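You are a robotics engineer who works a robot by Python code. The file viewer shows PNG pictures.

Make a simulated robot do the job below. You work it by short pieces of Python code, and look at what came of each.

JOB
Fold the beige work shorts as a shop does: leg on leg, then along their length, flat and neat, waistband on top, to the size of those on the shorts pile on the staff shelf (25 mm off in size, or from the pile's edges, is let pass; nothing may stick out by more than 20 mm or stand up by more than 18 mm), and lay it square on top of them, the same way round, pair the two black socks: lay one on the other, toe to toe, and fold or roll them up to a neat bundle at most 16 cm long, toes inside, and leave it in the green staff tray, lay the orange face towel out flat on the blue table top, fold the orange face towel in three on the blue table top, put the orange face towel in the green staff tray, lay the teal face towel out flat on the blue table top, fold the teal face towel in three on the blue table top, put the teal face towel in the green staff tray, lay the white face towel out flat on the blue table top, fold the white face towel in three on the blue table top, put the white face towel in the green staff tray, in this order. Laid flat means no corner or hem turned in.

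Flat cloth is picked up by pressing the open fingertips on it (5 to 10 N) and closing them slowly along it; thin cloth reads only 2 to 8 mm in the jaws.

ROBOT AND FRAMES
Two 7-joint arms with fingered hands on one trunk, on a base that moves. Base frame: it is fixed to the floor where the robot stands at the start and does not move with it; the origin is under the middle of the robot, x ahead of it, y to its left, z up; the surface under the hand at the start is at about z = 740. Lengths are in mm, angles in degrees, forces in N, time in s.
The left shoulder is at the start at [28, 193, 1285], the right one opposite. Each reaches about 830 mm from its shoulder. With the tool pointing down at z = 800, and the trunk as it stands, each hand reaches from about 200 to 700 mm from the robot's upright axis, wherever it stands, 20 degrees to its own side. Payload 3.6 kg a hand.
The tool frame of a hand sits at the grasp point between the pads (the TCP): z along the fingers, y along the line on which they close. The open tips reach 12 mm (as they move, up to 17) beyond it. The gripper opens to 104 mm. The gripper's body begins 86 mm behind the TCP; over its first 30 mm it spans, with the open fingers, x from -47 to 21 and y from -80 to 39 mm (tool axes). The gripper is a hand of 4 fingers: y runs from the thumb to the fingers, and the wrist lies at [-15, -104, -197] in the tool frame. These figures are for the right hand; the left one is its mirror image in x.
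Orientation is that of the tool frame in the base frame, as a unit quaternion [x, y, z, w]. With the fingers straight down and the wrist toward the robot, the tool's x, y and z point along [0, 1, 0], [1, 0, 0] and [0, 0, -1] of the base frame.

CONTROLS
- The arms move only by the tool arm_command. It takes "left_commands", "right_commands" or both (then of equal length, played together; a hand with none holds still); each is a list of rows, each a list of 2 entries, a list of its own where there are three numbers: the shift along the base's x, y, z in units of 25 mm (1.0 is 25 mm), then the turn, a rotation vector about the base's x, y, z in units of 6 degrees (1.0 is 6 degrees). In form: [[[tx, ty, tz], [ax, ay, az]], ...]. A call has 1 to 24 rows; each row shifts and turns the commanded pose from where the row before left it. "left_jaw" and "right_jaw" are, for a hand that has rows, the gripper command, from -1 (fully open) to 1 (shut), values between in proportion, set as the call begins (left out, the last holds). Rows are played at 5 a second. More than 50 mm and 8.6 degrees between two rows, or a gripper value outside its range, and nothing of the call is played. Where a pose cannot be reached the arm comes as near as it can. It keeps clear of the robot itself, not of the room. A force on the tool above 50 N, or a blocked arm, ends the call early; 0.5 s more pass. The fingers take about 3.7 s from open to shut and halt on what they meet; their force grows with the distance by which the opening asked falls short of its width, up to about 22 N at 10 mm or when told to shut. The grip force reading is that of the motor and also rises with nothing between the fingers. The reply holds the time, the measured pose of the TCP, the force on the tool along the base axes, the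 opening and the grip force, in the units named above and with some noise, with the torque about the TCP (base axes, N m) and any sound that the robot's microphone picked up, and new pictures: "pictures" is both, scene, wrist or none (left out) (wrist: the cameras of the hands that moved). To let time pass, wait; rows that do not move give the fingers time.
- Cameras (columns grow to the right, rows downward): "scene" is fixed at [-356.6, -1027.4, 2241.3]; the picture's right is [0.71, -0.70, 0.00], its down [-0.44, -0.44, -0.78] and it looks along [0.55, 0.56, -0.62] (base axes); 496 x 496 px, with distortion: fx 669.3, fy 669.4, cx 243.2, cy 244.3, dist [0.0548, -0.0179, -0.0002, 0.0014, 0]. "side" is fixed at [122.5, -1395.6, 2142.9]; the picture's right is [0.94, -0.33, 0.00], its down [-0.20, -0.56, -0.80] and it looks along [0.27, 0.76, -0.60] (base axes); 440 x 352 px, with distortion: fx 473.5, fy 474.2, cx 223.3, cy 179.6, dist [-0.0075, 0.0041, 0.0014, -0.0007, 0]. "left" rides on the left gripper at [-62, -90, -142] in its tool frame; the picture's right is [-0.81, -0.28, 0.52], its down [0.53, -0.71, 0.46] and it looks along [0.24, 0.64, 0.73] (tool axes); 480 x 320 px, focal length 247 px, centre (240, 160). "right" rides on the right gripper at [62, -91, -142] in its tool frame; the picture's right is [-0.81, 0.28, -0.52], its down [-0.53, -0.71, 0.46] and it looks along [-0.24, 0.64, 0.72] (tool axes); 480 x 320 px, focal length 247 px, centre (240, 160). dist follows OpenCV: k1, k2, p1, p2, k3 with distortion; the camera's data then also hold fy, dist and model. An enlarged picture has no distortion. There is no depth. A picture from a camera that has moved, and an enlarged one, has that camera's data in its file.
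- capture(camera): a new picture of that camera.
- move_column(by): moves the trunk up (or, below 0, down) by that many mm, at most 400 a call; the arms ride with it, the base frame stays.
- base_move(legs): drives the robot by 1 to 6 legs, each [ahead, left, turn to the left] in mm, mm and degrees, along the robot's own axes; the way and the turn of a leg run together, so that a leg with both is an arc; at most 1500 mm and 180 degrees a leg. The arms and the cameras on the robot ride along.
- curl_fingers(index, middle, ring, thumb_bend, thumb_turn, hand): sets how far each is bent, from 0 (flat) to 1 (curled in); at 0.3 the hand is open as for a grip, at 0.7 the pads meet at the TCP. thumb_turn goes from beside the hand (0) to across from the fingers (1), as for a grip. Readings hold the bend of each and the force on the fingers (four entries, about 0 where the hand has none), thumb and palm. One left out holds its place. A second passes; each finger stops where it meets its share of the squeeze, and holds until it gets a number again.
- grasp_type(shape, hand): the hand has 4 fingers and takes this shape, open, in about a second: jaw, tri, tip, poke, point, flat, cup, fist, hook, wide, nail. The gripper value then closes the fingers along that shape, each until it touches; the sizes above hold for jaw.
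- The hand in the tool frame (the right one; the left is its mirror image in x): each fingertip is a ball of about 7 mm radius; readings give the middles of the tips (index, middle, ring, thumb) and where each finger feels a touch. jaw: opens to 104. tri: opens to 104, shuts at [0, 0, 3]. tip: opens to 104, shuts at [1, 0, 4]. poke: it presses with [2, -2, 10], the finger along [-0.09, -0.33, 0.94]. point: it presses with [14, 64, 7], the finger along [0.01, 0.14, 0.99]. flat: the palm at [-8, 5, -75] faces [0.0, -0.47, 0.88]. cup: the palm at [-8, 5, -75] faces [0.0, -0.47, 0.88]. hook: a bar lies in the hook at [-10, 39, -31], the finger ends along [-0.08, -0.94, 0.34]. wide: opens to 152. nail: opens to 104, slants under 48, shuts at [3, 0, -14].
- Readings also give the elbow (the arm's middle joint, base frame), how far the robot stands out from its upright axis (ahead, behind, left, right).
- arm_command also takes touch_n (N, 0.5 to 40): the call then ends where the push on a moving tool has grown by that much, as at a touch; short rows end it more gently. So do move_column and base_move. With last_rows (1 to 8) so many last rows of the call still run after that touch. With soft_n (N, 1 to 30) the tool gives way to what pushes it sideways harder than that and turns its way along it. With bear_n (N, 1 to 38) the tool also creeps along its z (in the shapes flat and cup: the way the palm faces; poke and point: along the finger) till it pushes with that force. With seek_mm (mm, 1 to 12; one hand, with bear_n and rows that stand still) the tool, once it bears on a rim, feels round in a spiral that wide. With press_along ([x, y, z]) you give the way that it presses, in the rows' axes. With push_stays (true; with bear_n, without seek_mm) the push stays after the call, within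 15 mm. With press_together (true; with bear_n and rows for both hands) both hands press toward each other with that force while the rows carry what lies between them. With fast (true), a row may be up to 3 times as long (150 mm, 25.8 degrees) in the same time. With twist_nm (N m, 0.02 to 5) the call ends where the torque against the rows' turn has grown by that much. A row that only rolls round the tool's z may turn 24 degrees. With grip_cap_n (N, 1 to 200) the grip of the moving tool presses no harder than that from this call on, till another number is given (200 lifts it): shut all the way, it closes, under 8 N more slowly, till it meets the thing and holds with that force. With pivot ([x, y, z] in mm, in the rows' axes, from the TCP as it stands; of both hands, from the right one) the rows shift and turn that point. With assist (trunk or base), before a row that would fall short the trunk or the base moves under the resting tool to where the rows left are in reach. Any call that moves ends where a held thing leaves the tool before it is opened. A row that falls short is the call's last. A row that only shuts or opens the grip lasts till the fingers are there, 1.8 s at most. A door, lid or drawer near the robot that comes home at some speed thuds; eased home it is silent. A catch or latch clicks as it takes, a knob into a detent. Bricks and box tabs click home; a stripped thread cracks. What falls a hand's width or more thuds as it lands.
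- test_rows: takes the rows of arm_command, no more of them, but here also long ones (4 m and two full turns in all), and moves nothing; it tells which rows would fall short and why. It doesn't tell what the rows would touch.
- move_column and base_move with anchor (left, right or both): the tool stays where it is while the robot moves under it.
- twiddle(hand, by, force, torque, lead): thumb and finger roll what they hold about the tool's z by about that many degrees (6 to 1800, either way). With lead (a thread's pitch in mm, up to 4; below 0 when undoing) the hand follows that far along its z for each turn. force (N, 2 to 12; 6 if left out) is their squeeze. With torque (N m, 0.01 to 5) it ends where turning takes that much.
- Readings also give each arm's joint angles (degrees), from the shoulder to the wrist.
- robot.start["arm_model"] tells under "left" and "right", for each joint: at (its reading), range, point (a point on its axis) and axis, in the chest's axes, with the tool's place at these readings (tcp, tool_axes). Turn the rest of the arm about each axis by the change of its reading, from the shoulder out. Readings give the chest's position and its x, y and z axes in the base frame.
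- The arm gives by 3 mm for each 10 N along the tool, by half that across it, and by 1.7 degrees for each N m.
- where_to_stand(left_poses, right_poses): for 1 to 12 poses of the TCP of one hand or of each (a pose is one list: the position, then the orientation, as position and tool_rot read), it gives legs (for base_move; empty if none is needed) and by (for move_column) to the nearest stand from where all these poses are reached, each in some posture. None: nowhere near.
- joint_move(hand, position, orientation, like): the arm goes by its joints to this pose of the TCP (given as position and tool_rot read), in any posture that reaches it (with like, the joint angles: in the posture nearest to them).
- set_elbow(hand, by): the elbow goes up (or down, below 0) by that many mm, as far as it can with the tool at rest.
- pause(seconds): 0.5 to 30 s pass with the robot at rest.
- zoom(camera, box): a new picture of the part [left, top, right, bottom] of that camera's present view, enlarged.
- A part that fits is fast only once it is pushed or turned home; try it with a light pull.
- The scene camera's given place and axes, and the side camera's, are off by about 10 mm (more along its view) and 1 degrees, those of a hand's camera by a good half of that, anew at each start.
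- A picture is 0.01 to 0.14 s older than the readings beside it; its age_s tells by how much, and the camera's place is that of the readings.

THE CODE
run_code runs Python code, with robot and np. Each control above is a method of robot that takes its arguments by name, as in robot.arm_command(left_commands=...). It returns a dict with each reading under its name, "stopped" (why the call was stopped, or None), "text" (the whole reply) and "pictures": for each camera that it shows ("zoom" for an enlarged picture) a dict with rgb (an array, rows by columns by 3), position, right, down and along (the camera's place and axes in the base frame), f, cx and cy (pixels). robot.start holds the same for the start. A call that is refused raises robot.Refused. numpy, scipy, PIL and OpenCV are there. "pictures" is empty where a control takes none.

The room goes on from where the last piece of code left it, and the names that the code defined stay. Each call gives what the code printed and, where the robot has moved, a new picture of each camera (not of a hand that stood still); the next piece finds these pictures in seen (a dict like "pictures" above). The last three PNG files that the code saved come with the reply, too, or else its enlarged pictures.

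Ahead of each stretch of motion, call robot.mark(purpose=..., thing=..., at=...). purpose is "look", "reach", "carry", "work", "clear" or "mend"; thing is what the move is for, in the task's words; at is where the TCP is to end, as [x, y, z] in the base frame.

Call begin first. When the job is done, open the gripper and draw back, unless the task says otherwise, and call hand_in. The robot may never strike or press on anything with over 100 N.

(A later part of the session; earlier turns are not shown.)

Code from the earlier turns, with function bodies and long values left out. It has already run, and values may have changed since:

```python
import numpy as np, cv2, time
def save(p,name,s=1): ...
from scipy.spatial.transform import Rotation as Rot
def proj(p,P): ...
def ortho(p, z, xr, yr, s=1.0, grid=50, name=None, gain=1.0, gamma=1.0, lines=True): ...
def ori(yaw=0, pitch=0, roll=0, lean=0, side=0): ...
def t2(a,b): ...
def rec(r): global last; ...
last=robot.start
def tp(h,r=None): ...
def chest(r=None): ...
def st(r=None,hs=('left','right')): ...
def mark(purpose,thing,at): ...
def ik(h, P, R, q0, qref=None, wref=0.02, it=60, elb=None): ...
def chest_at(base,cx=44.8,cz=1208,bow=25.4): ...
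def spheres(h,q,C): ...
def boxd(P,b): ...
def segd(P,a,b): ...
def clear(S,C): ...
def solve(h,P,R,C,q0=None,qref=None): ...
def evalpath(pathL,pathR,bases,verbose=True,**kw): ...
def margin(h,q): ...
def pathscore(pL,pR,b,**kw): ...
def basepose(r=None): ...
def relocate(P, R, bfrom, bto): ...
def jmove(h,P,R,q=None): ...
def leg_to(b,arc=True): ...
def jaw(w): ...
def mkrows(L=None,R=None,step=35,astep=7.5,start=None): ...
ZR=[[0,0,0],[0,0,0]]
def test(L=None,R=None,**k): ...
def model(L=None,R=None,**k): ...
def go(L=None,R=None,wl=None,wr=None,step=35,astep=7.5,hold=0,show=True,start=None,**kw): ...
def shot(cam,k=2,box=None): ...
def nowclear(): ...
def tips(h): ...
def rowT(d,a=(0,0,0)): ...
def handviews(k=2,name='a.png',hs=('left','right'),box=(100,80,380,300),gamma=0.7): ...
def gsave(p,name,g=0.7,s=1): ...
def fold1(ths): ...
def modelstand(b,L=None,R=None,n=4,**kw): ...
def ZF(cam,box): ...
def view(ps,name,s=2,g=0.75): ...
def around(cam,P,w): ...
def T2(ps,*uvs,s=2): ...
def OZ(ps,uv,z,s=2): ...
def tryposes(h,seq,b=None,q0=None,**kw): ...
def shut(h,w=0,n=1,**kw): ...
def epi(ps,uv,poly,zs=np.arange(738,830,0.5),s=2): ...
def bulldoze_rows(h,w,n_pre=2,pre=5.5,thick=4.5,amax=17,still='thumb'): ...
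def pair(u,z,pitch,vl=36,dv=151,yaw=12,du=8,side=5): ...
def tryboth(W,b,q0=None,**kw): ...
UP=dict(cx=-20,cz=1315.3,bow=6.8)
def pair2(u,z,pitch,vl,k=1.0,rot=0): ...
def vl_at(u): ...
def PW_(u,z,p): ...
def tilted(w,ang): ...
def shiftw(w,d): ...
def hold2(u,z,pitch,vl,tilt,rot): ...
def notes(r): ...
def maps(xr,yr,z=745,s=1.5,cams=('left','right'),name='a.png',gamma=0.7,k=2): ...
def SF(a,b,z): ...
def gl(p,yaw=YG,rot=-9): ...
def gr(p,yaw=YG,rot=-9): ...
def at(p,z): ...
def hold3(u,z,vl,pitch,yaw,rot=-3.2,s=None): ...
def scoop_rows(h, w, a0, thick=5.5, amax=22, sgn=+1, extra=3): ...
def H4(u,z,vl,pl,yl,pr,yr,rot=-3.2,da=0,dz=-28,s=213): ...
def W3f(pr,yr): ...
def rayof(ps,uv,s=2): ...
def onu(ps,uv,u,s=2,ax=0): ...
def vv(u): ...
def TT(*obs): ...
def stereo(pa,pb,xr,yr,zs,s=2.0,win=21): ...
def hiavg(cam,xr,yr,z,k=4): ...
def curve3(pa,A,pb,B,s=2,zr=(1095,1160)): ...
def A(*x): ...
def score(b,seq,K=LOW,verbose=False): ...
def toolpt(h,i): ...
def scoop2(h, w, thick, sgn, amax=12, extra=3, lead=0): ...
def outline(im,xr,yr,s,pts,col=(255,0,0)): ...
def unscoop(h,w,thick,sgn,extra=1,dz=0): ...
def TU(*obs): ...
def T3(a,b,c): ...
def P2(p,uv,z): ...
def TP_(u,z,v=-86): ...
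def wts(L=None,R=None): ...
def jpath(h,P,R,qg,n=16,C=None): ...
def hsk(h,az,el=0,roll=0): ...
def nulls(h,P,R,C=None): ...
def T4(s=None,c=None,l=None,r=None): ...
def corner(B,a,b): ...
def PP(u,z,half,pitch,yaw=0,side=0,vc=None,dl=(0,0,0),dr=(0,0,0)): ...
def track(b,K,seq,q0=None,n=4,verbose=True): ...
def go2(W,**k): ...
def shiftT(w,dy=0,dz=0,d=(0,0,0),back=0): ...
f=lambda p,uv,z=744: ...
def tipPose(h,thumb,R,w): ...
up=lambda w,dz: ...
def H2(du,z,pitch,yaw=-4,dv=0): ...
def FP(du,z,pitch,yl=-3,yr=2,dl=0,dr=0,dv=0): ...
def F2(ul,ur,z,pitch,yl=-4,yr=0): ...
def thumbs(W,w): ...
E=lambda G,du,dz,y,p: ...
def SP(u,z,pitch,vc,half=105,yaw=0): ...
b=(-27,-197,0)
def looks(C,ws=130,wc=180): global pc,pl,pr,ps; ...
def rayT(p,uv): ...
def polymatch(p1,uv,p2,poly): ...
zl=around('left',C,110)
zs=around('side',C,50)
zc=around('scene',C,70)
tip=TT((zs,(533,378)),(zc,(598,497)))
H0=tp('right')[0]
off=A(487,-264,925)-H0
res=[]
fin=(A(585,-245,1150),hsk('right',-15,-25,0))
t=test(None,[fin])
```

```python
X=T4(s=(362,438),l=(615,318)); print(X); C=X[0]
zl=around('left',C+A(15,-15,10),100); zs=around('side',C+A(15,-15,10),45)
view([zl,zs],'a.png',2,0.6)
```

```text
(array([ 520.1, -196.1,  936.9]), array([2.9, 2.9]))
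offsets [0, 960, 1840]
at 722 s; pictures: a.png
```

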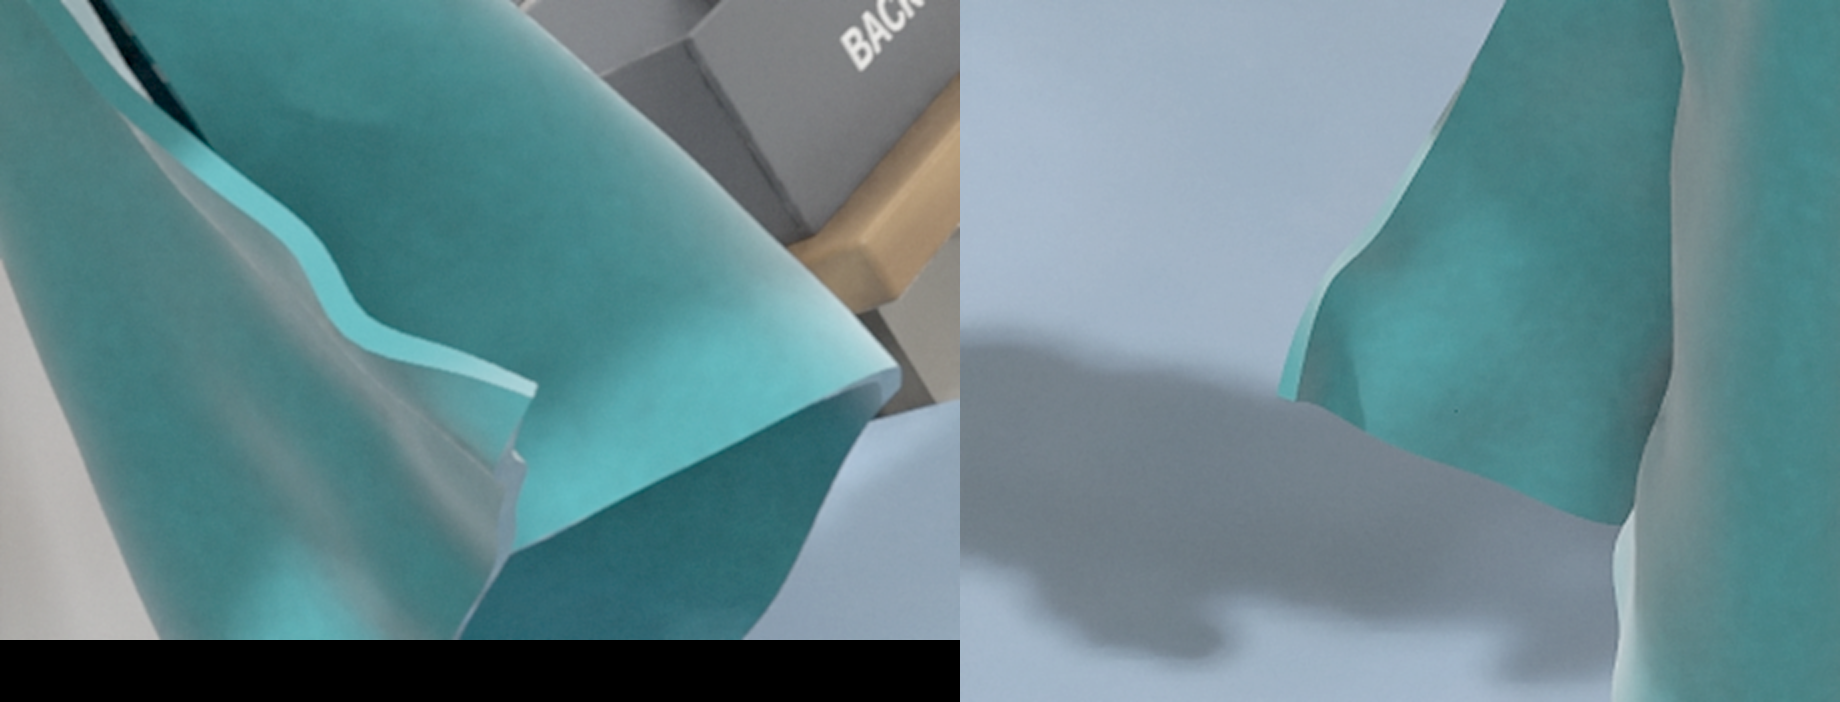

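```python
K0=TT((zl,(535,390)),(zs,(327,398))); print(K0); K0=K0[0]
top=[(535,390),(440,355),(365,335),(335,295),(305,240),(200,165),(130,100),(70,10)]
bot=[(535,390),(515,440),(515,460),(510,520),(495,570),(455,638)]
Tt=[polymatch(zs,uv,zl,top) for uv in [(347,325),(372,275),(412,230),(470,140)]]
Bb=[polymatch(zs,uv,zl,bot) for uv in [(402,428),(470,460),(560,492),(650,525)]]
print(np.round(Tt),np.round(Bb)); print(zl['position'].round())
```

```text
(array([ 516.8, -194.9,  939.2]), array([1.8, 1.8]))
[[ 524. -191.  950.]
 [ 532. -189.  957.]
 [ 539. -193.  969.]
 [ 551. -197.  989.]] [[ 535. -195.  921.]
 [ 545. -205.  915.]
 [ 558. -218.  909.]
 [ 571. -232.  903.]]
[ 289.   53. 1037.]
at 722 s; pictures: none, as the robot has not moved
```

```python
G=(A(537,-192.5,939),hsk('left',-12,-30,0))
pre=(G[0]-G[1].apply([0,0,50]),G[1]); mid=(A(450,-140,980),hsk('left',-22,-34,-25))
print(mid[1].as_matrix().round(2), tp('left')[1].as_matrix().round(2))
Rr=tp('right')
track(b,UP,[(tp('left'),None),(pre,None),(G,None)],n=8)
print(score(b,[(pre,Rr),(G,Rr)],UP))
t=test([pre,G],None)
```

```text
[[-0.6  0.1  0.8]
 [-0.2  0.9 -0.3]
 [-0.8 -0.3 -0.6]] [[ 0.7  0.5  0.4]
 [ 0.7 -0.6 -0.5]
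 [ 0.   0.7 -0.8]]
[13, 40, -12, 96, 105, -38, -68] e0 shelf9:232 b135 | [13, 40, -12, 96, 105, -38, -68] e0 shelf9:232 b135
[14, -22, -21, 84, -74, -59, 134] e2 table9:200 b-40 | [14, -22, -21, 84, -74, -59, 134] e2 table9:200 b-40
[27, -14, -31, 67, -64, -66, 147] e0 table9:175 b31 | [27, -14, -31, 67, -64, -66, 147] e0 table9:175 b31
{'e': 0, 'env': 179, 'body': 39, 'jm': 8, 'arms': 18}
test 18 every row is in reach
left fingertips at the last pose, as now bent (base frame): [[574.0, 1.0, 941.0], [566.0, 0.0, 926.0], [554.0, -1.0, 914.0], [575.0, -54.0, 936.0]]
at 722 s; pictures: scene, side
```

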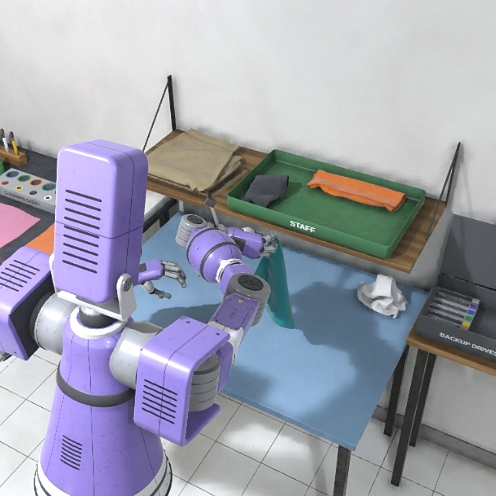

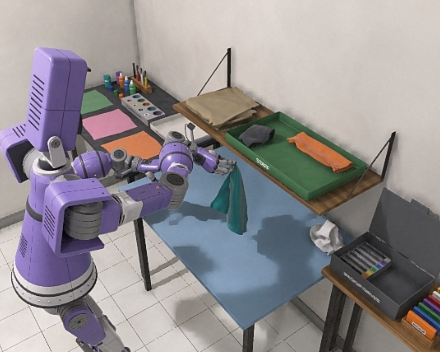

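```python
for az,el,ro in [(-12,-30,0),(-20,-30,0),(-20,-30,12),(-20,-30,-12),(-25,-25,10),(-20,-40,10),(-20,-20,10)]:
    Rg=hsk('left',az,el,ro); g=(G[0],Rg); p_=(g[0]-Rg.apply([0,0,50]),Rg)
    print(az,el,ro,Rg.as_matrix()[:,1].round(2),score(b,[(p_,Rr),(g,Rr)],UP))
```

```text
-12 -30 0 [0.2 1.  0. ] {'e': 0, 'env': 179, 'body': 39, 'jm': 8, 'arms': 18}
-20 -30 0 [0.3 0.9 0. ] {'e': 0, 'env': 179, 'body': 30, 'jm': 8, 'arms': 20}
-20 -30 12 [0.4 0.9 0.2] {'e': 0, 'env': 179, 'body': 42, 'jm': 8, 'arms': 37}
-20 -30 -12 [ 0.2  0.9 -0.2] {'e': 0, 'env': 179, 'body': 20, 'jm': 8, 'arms': 3}
-25 -25 10 [0.5 0.9 0.2] {'e': 0, 'env': 179, 'body': 40, 'jm': 8, 'arms': 37}
-20 -40 10 [0.4 0.9 0.1] {'e': 0, 'env': 179, 'body': 44, 'jm': 8, 'arms': 0}
-20 -20 10 [0.4 0.9 0.2] {'e': 0, 'env': 177, 'body': 54, 'jm': 8, 'arms': 54}
at 722 s; pictures: none, as the robot has not moved
```

```python
G=(A(537,-192.5,939),hsk('left',-17,-22,10))
pre=(G[0]-G[1].apply([0,0,52]),G[1])
Lc=tp('left'); 
def slerp(R1,R2,t): return Rot.from_rotvec((R2*R1.inv()).as_rotvec()*t)*R1
W=[(A(470,-85,965),slerp(Lc[1],G[1],0.5)),pre]
print(score(b,[(w,Rr) for w in W],UP))
t=test(W+[G],None)
if 'every row' in t['text']:
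    mark('reach','teal face towel',G[0])
    go(L=W,wl=44,astep=8.3)
    zl=around('left',G[0],170); zs=around('side',G[0],50)
    view([zl,zs],'a.png',2,0.6); print(proj(zl,K0)*2,proj(zs,K0)*2)
```

```text
{'e': 273, 'env': 179, 'body': -57, 'jm': 1, 'arms': 102}
test 16 every row is in reach
left fingertips at the last pose, as now bent (base frame): [[577.0, -1.0, 947.0], [571.0, 2.0, 932.0], [561.0, 5.0, 918.0], [570.0, -55.0, 933.0]]
t 725.3 stopped None | base [ -27.1 -197. ] 0.3 chest [ -42.  -202.1 1315. ] bow 7.0 [-536.0, 0.0]
  left [ 491.2 -178.6  957.8] y [0.35, 0.92, 0.16] z [0.89, -0.27, -0.37] F [2.1 1.  0.7] w 43.9 gf 0.0 ff [0.0, 0.0, 0.0, 0.0, 0.1, 0.1] 
     el [  51.5  -33.5 1009. ] q [16.6, -1.0, -40.1, 86.0, 110.9, 61.8, -32.0]
offsets [0, 960, 1840]
[417.8 369.5] [384.6 403. ]
at 726 s; pictures: scene, left, side, a.png
```

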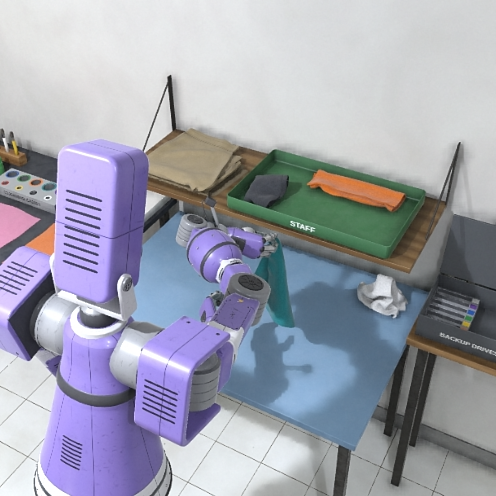

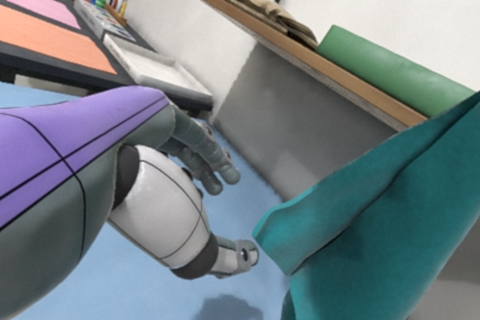

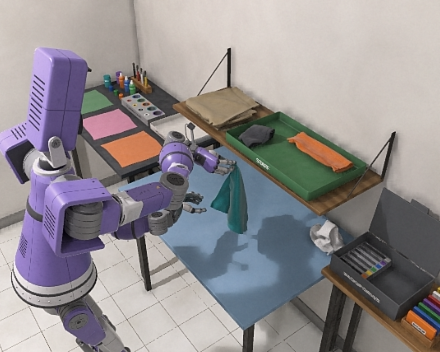

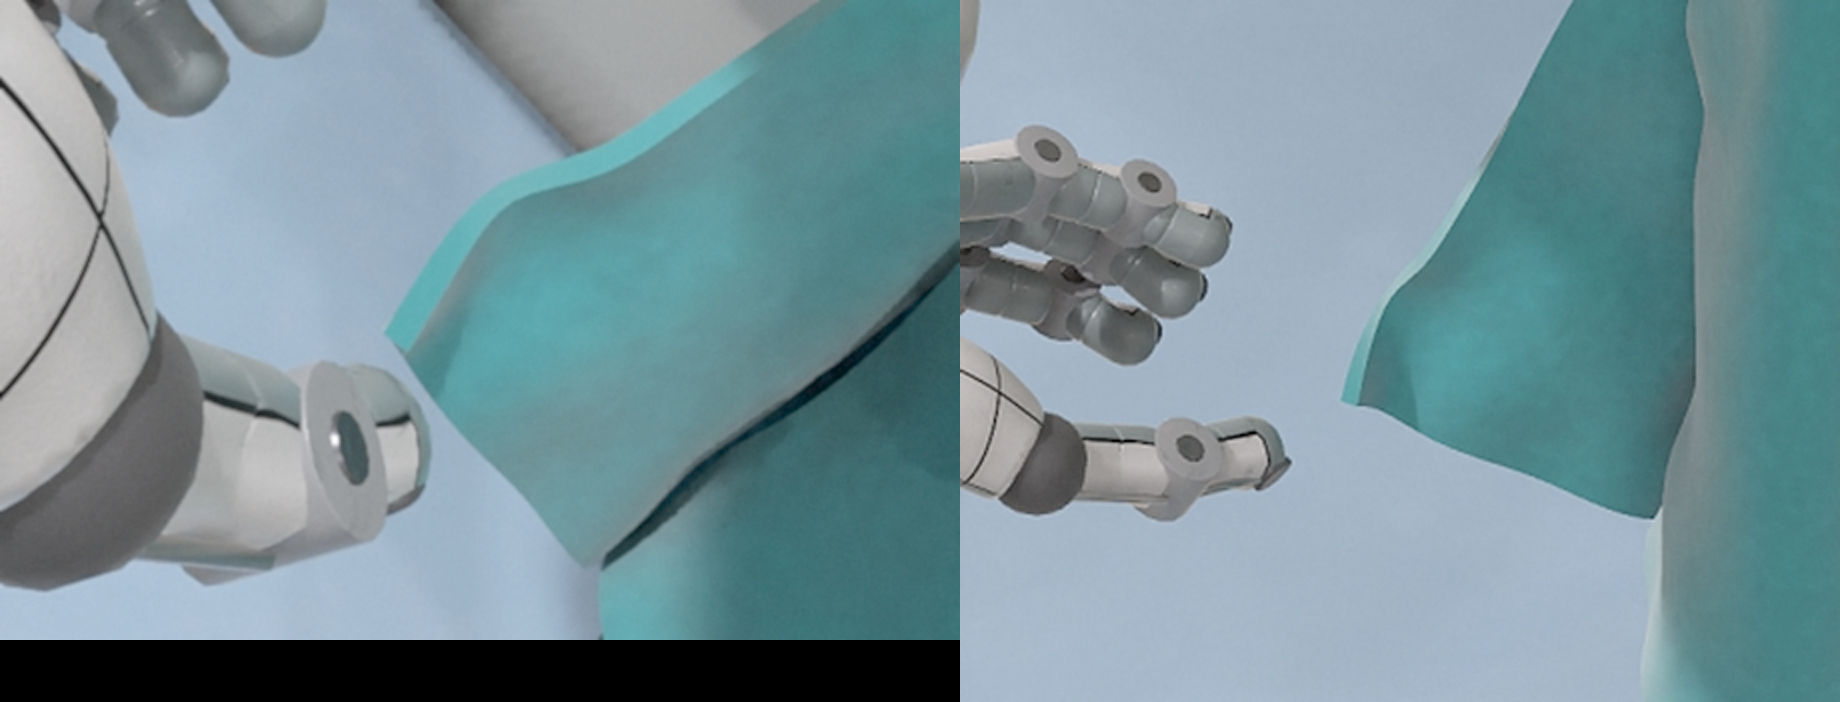

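```python
K1=TT((zl,(396,341)),(zs,(391,402))); print(K1)
print(TT((zl,(510,192)),(zs,(435,287))), TT((zl,(585,568)),(zs,(690,518))))
print('thumb check',TT((zl,(385,405)),(zs,(292,447))),tips('left')[3].round(1))
VC=-200
seq=[(G,Rr),((A(545,-130,975),slerp(G[1],ori(-45,pitch=45),0.5)),(A(580,-265,1140),slerp(Rr[1],ori(-10,pitch=50),0.5))),((A(555,-90,1040),ori(-45,pitch=45)),(A(575,-290,1120),ori(-10,pitch=50))),PP(570,1085,120,50,-20,8),PP(570,1085,123.5,52,0,10)]
track(b,UP,seq,n=8)
```

```text
(array([ 522.8, -188.6,  933.9]), array([1.2, 1.2]))
(array([ 539.1, -183.2,  955.8]), array([1.1, 1.1])) (array([ 580.9, -224.1,  893.1]), array([0.9, 0.9]))
thumb check (array([ 486.1, -203.4,  951.5]), array([2.8, 2.8])) [ 483.1 -207.2  952.1]
[26, -6, -39, 68, 109, 59, -24] e0 table9:174 b40 | [77, -5, -75, 58, -5, -114, 170] e0 tray9:136 b116
[30, 26, -48, 84, 109, 28, -39] e0 shelf9:149 b123 | [78, 13, -90, 84, -12, -106, 136] e0 tray9:130 b146
[77, 47, -99, 81, 55, 18, 23] e0 shelf9:118 b190 | [89, 30, -107, 100, -10, -83, 108] e0 tray9:118 b160
[27, 20, -16, 97, 29, -20, 4] e0 tray9:114 b113 | [84, 48, -109, 97, -47, -41, 140] e0 tray9:114 b186
[21, -10, 0, 101, -5, -27, 5] e0 tray9:120 b23 | [83, 41, -107, 101, -26, -67, 125] e0 tray9:120 b180
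at 726 s; pictures: none, as the robot has not moved
```

```python
G=(A(540,-192,937),G[1])
go(L=[G],step=16,show=False)
zl=around('left',G[0],170); zs=around('side',G[0],50)
r=rec(robot.arm_command(left_commands=[ZR]*4,left_jaw=1)); print(notes(r)); st(hs=['left']); print(tips('left').round())
zl2=around('left',G[0],170); zs2=around('side',G[0],50)
view([zl,zs],'a.png',2,0.6); view([zl2,zs2],'b.png',2,0.6)
```

```text
[]
t 730.3 stopped None | base [ -27.1 -197. ] 0.3 chest [ -42.7 -202.  1315.3] bow 6.8 [-536.0, 0.0]
  left [ 539.8 -191.8  937.7] y [0.35, 0.92, 0.16] z [0.89, -0.27, -0.38] F [2.  1.4 0.8] w 0.0 gf 22.1 ff [0.1, 0.1, 0.0, 0.1, 0.0, 0.0] 
     el [ 114.  -38. 1033.] q [29.4, -1.4, -47.8, 68.5, 116.5, 64.1, -21.8]
[[ 547. -191.  942.]
 [ 539. -188.  925.]
 [ 532. -184.  912.]
 [ 540. -201.  933.]]
offsets [0, 960, 1840]
offsets [0, 960, 1840]
at 731 s; pictures: scene, left, side, a.png, b.png
```

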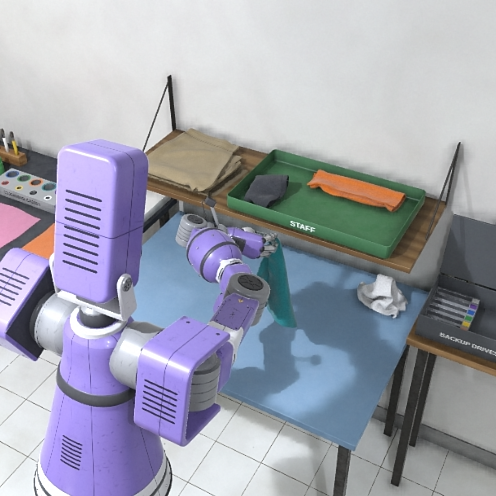

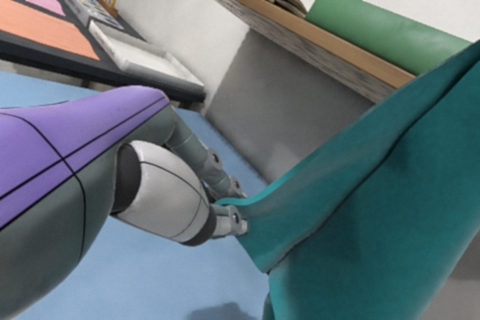

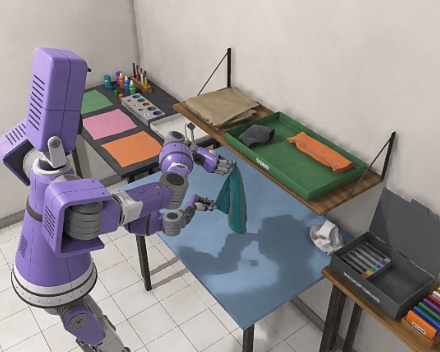

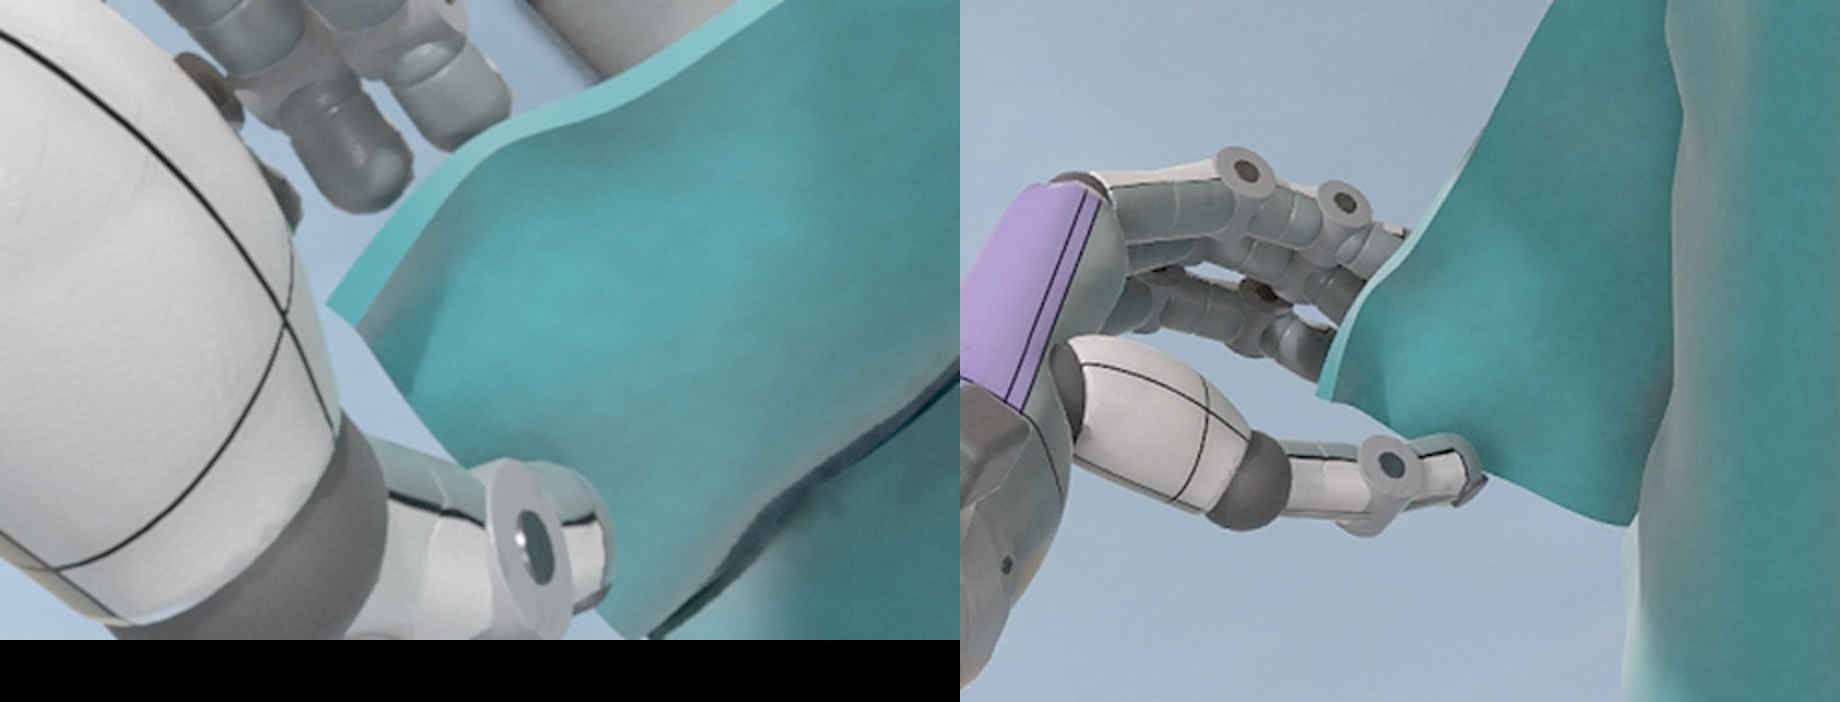

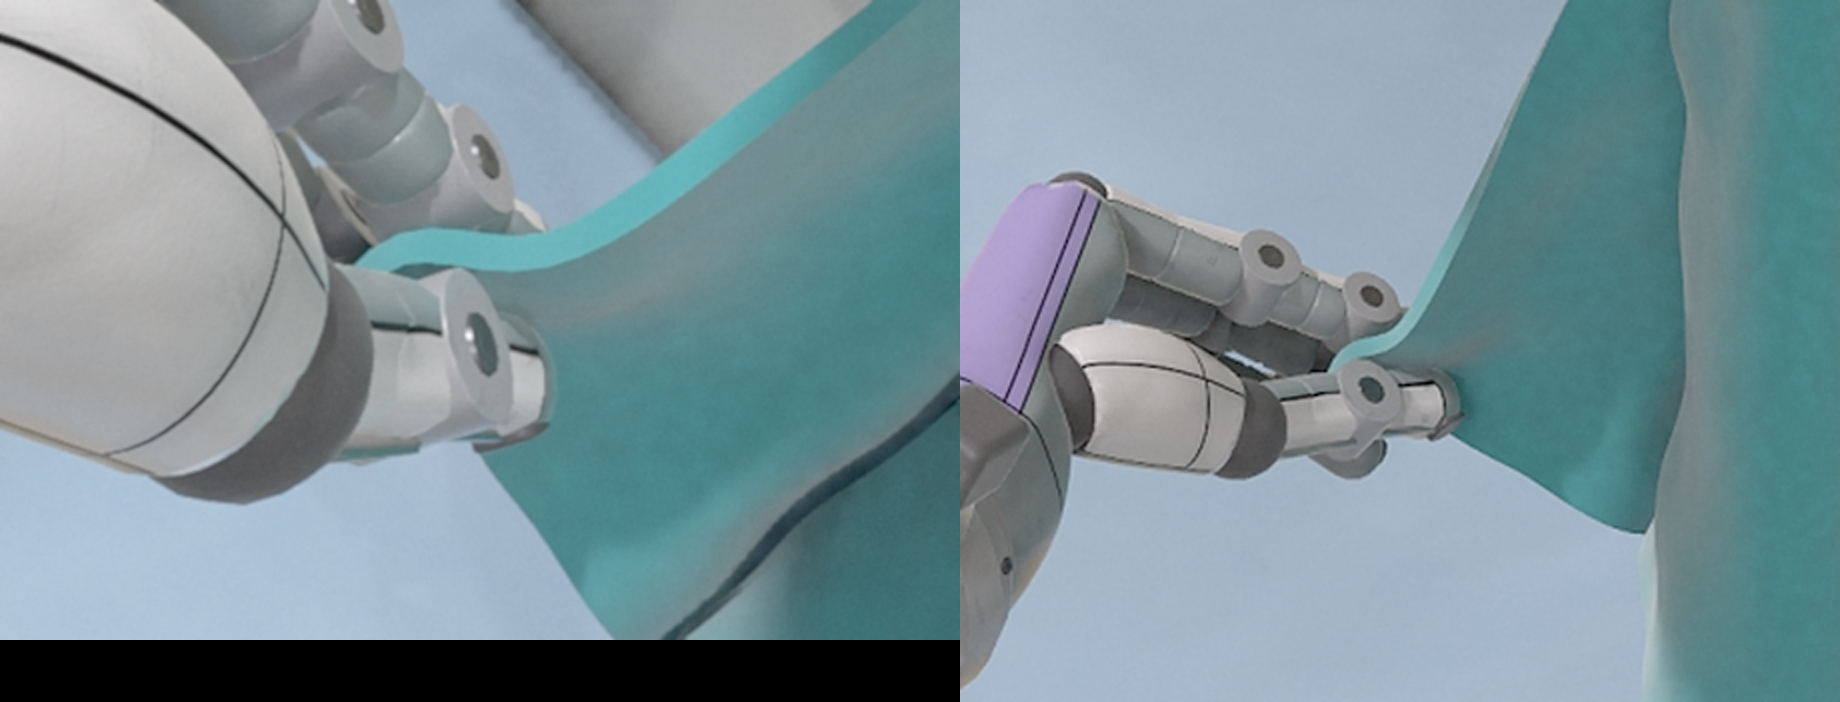

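```python
Lc=tp('left'); Rr=tp('right')
Ra=ori(-55,pitch=48); Rb=ori(-8,pitch=45,side=10)
seq=[(Lc,Rr),((A(520,-120,960),slerp(Lc[1],Ra,0.5)),(A(575,-245,1130),slerp(Rr[1],Rb,0.5))),((A(505,-60,1010),Ra),(A(560,-260,1100),Rb)),
 ((A(540,-66,1050),ori(-40,pitch=40,side=-5)),(A(560,-295,1085),ori(-3,pitch=45,side=10))),PP(565,1070,118,46,-12,8),PP(570,1070,120,52,0,10)]
print([round(np.linalg.norm(w[0][0]-w[1][0])) for w in seq])
track(b,UP,seq,n=10)
t=test([w[0] for w in seq[1:]],[w[1] for w in seq[1:]])
```

```text
[223, 218, 226, 233, 236, 240]
[30, -2, -48, 67, 116, 64, -21] e0 table9:173 b62 | [77, -5, -75, 57, -5, -114, 170] e0 tray9:135 b116
[34, 33, -62, 83, 96, 35, -15] e0 shelf9:177 b145 | [76, 12, -87, 85, -12, -104, 138] e0 tray9:132 b148
[74, 51, -103, 77, 36, 36, 37] e0 shelf9:167 b197 | [84, 30, -101, 102, -8, -80, 113] e0 tray9:127 b164
[68, 53, -84, 89, 50, 8, 26] e0 shelf9:131 b200 | [84, 37, -104, 104, -13, -70, 116] e0 tray9:126 b175
[26, 18, -19, 100, 4, -29, 27] e0 shelf9:117 b104 | [82, 46, -106, 100, -31, -48, 125] e0 shelf9:117 b186
[21, -1, -9, 99, -19, -26, 29] e0 shelf9:119 b43 | [78, 40, -104, 99, -29, -66, 124] e0 shelf9:119 b183
test 22 every row is in reach
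left fingertips at the last pose, as now bent (base frame): [[576.0, 87.0, 1072.0], [569.0, 104.0, 1067.0], [561.0, 117.0, 1066.0], [567.0, 89.0, 1061.0]]
right fingertips at the last pose, as now bent (base frame): [[641.0, -131.0, 1071.0], [650.0, -149.0, 1070.0], [646.0, -165.0, 1065.0], [638.0, -143.0, 1062.0]]
at 731 s; pictures: scene, side
```

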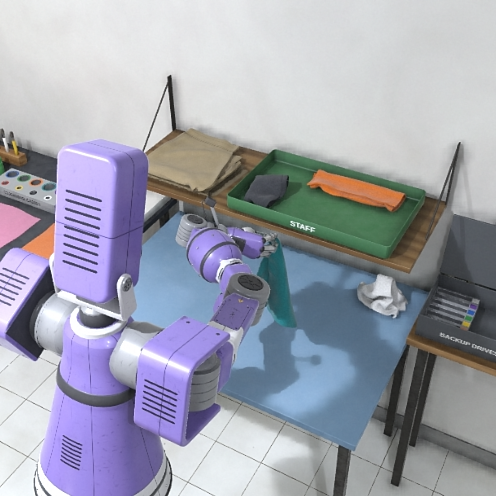

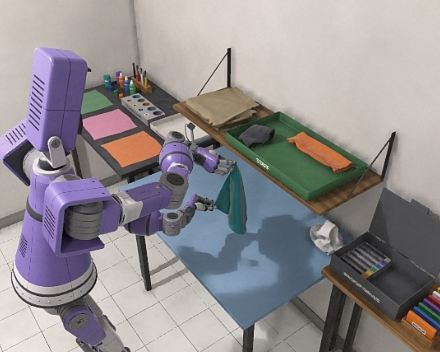

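```python
mark('work','teal face towel',seq[-1][0][0])
go2(seq[1:4],step=25,astep=8)
if last['left_joint angles'][5]<15:
    go2(seq[4:],step=25,astep=8,hold=2)
looks(A(580,-200,940),150,200)
```

```text
t 734.4 stopped None | base [ -27.1 -197. ] 0.3 chest [ -42.4 -202.  1315.1] bow 6.9 [-536.0, 0.0]
  left [ 540.2  -66.  1050. ] y [0.59, -0.43, 0.68] z [0.49, -0.48, -0.73] F [1.3 0.  0.6] w 0.0 gf 22.0 ff [0.0, 0.0, 0.1, 0.0, 0.1, 0.0] 
     el [ 157.2  226.9 1215. ] q [67.6, 54.1, -83.4, 89.9, 46.9, 8.0, 28.8]
  right [ 560.1 -295.1 1084.9] y [0.7, -0.17, 0.69] z [0.71, 0.09, -0.7] F [1.  1.7 1.3] w 0.0 gf 22.3 ff [0.1, 0.0, 0.1, 0.0, 0.0, 0.1] 
     el [ 240.8 -556.7 1258. ] q [87.1, 36.5, -108.3, 105.1, -12.2, -72.7, 119.8]
t 736.9 stopped None | base [ -27.1 -197. ] 0.3 chest [ -42.1 -202.1 1314.9] bow 7.0 [-536.0, 0.0]
  left [ 569.9  -79.4 1069.9] y [0.61, 0.13, 0.78] z [0.79, -0.11, -0.6] F [1.7 0.4 0.5] w 0.0 gf 22.2 ff [0.1, 0.1, 0.0, 0.0, 0.0, 0.1] 
     el [  76.3  -27.5 1016. ] q [20.1, -2.9, -6.3, 100.2, -15.1, -24.6, 22.2]
  right [ 570.4 -319.4 1069.4] y [0.61, -0.14, 0.78] z [0.79, 0.11, -0.6] F [1.  1.9 1.1] w 0.0 gf 21.3 ff [0.1, 0.0, 0.1, 0.0, 0.0, 0.0] 
     el [ 227.8 -568.4 1235. ] q [81.6, 39.0, -108.7, 100.3, -27.6, -69.3, 126.5]
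offsets [0, 880, 1872]
offsets [0, 960, 1920]
at 738 s; pictures: scene, right, left, side, b.png, a.png
```

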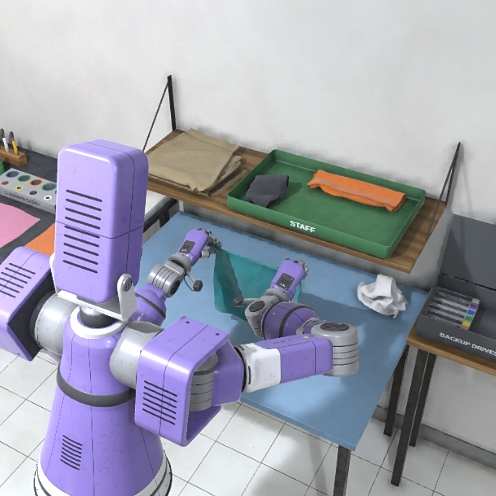

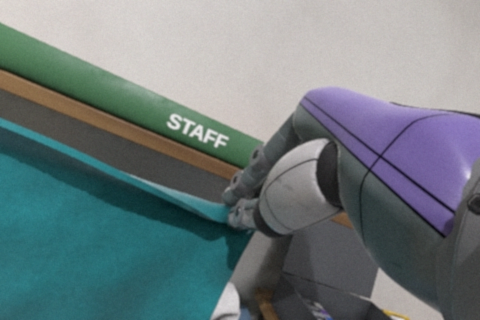

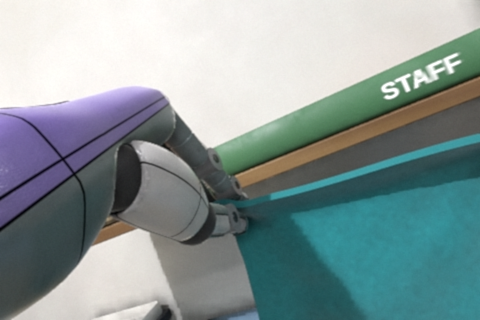

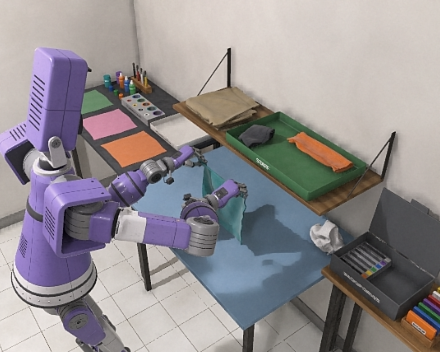

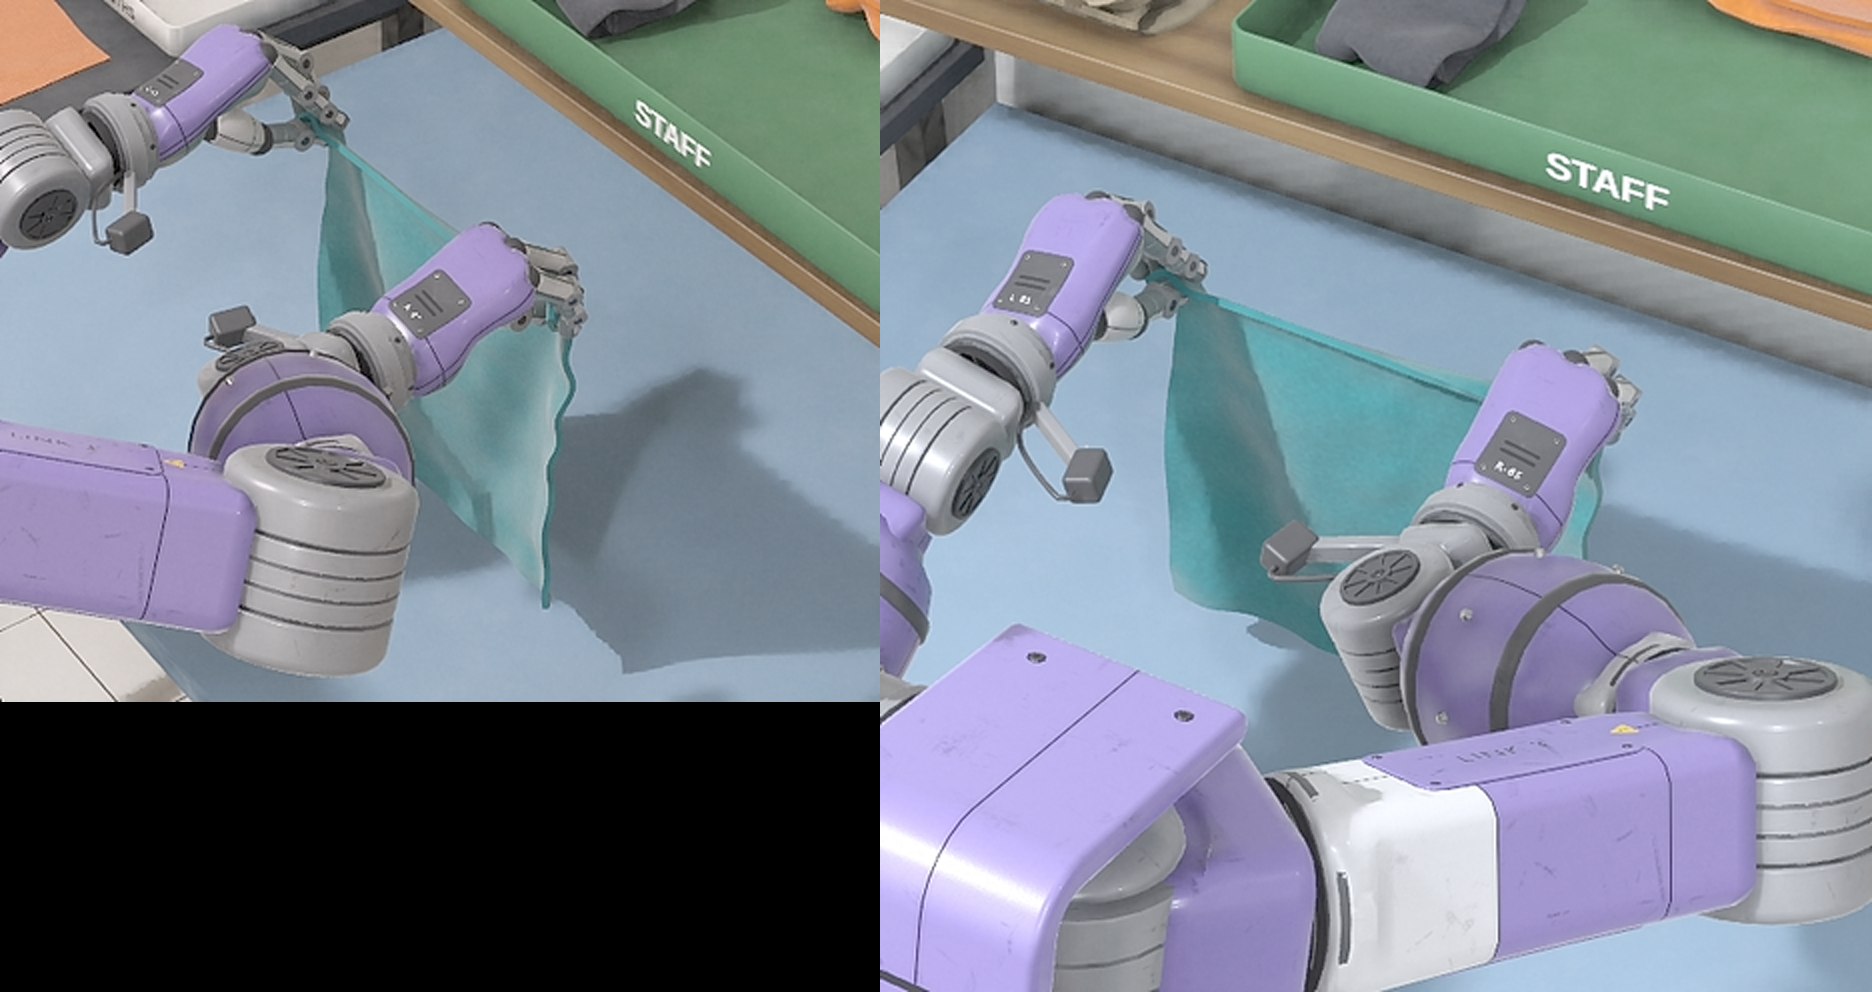

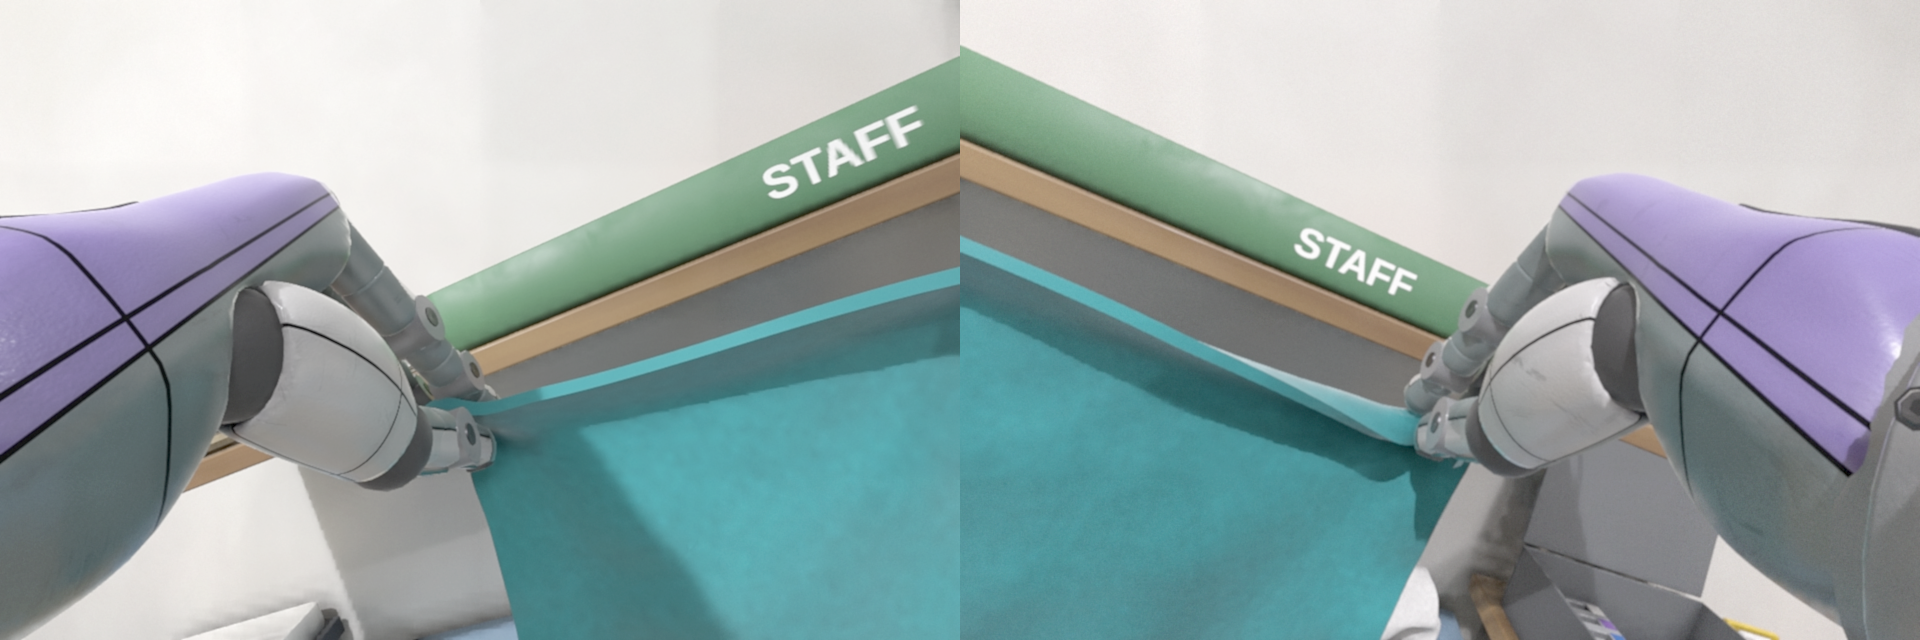

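```python
z1=around('side',A(560,-330,830),50); z2=around('scene',A(575,-90,830),70)
view([z1,z2],'a.png',2,0.6)
pa=shot('side',2); im1=ortho(pa,741,(500,900),(-500,0),2,50); save(im1,'b.png')
```

```text
offsets [0, 880, 1872]
at 738 s; pictures: a.png, b.png
```

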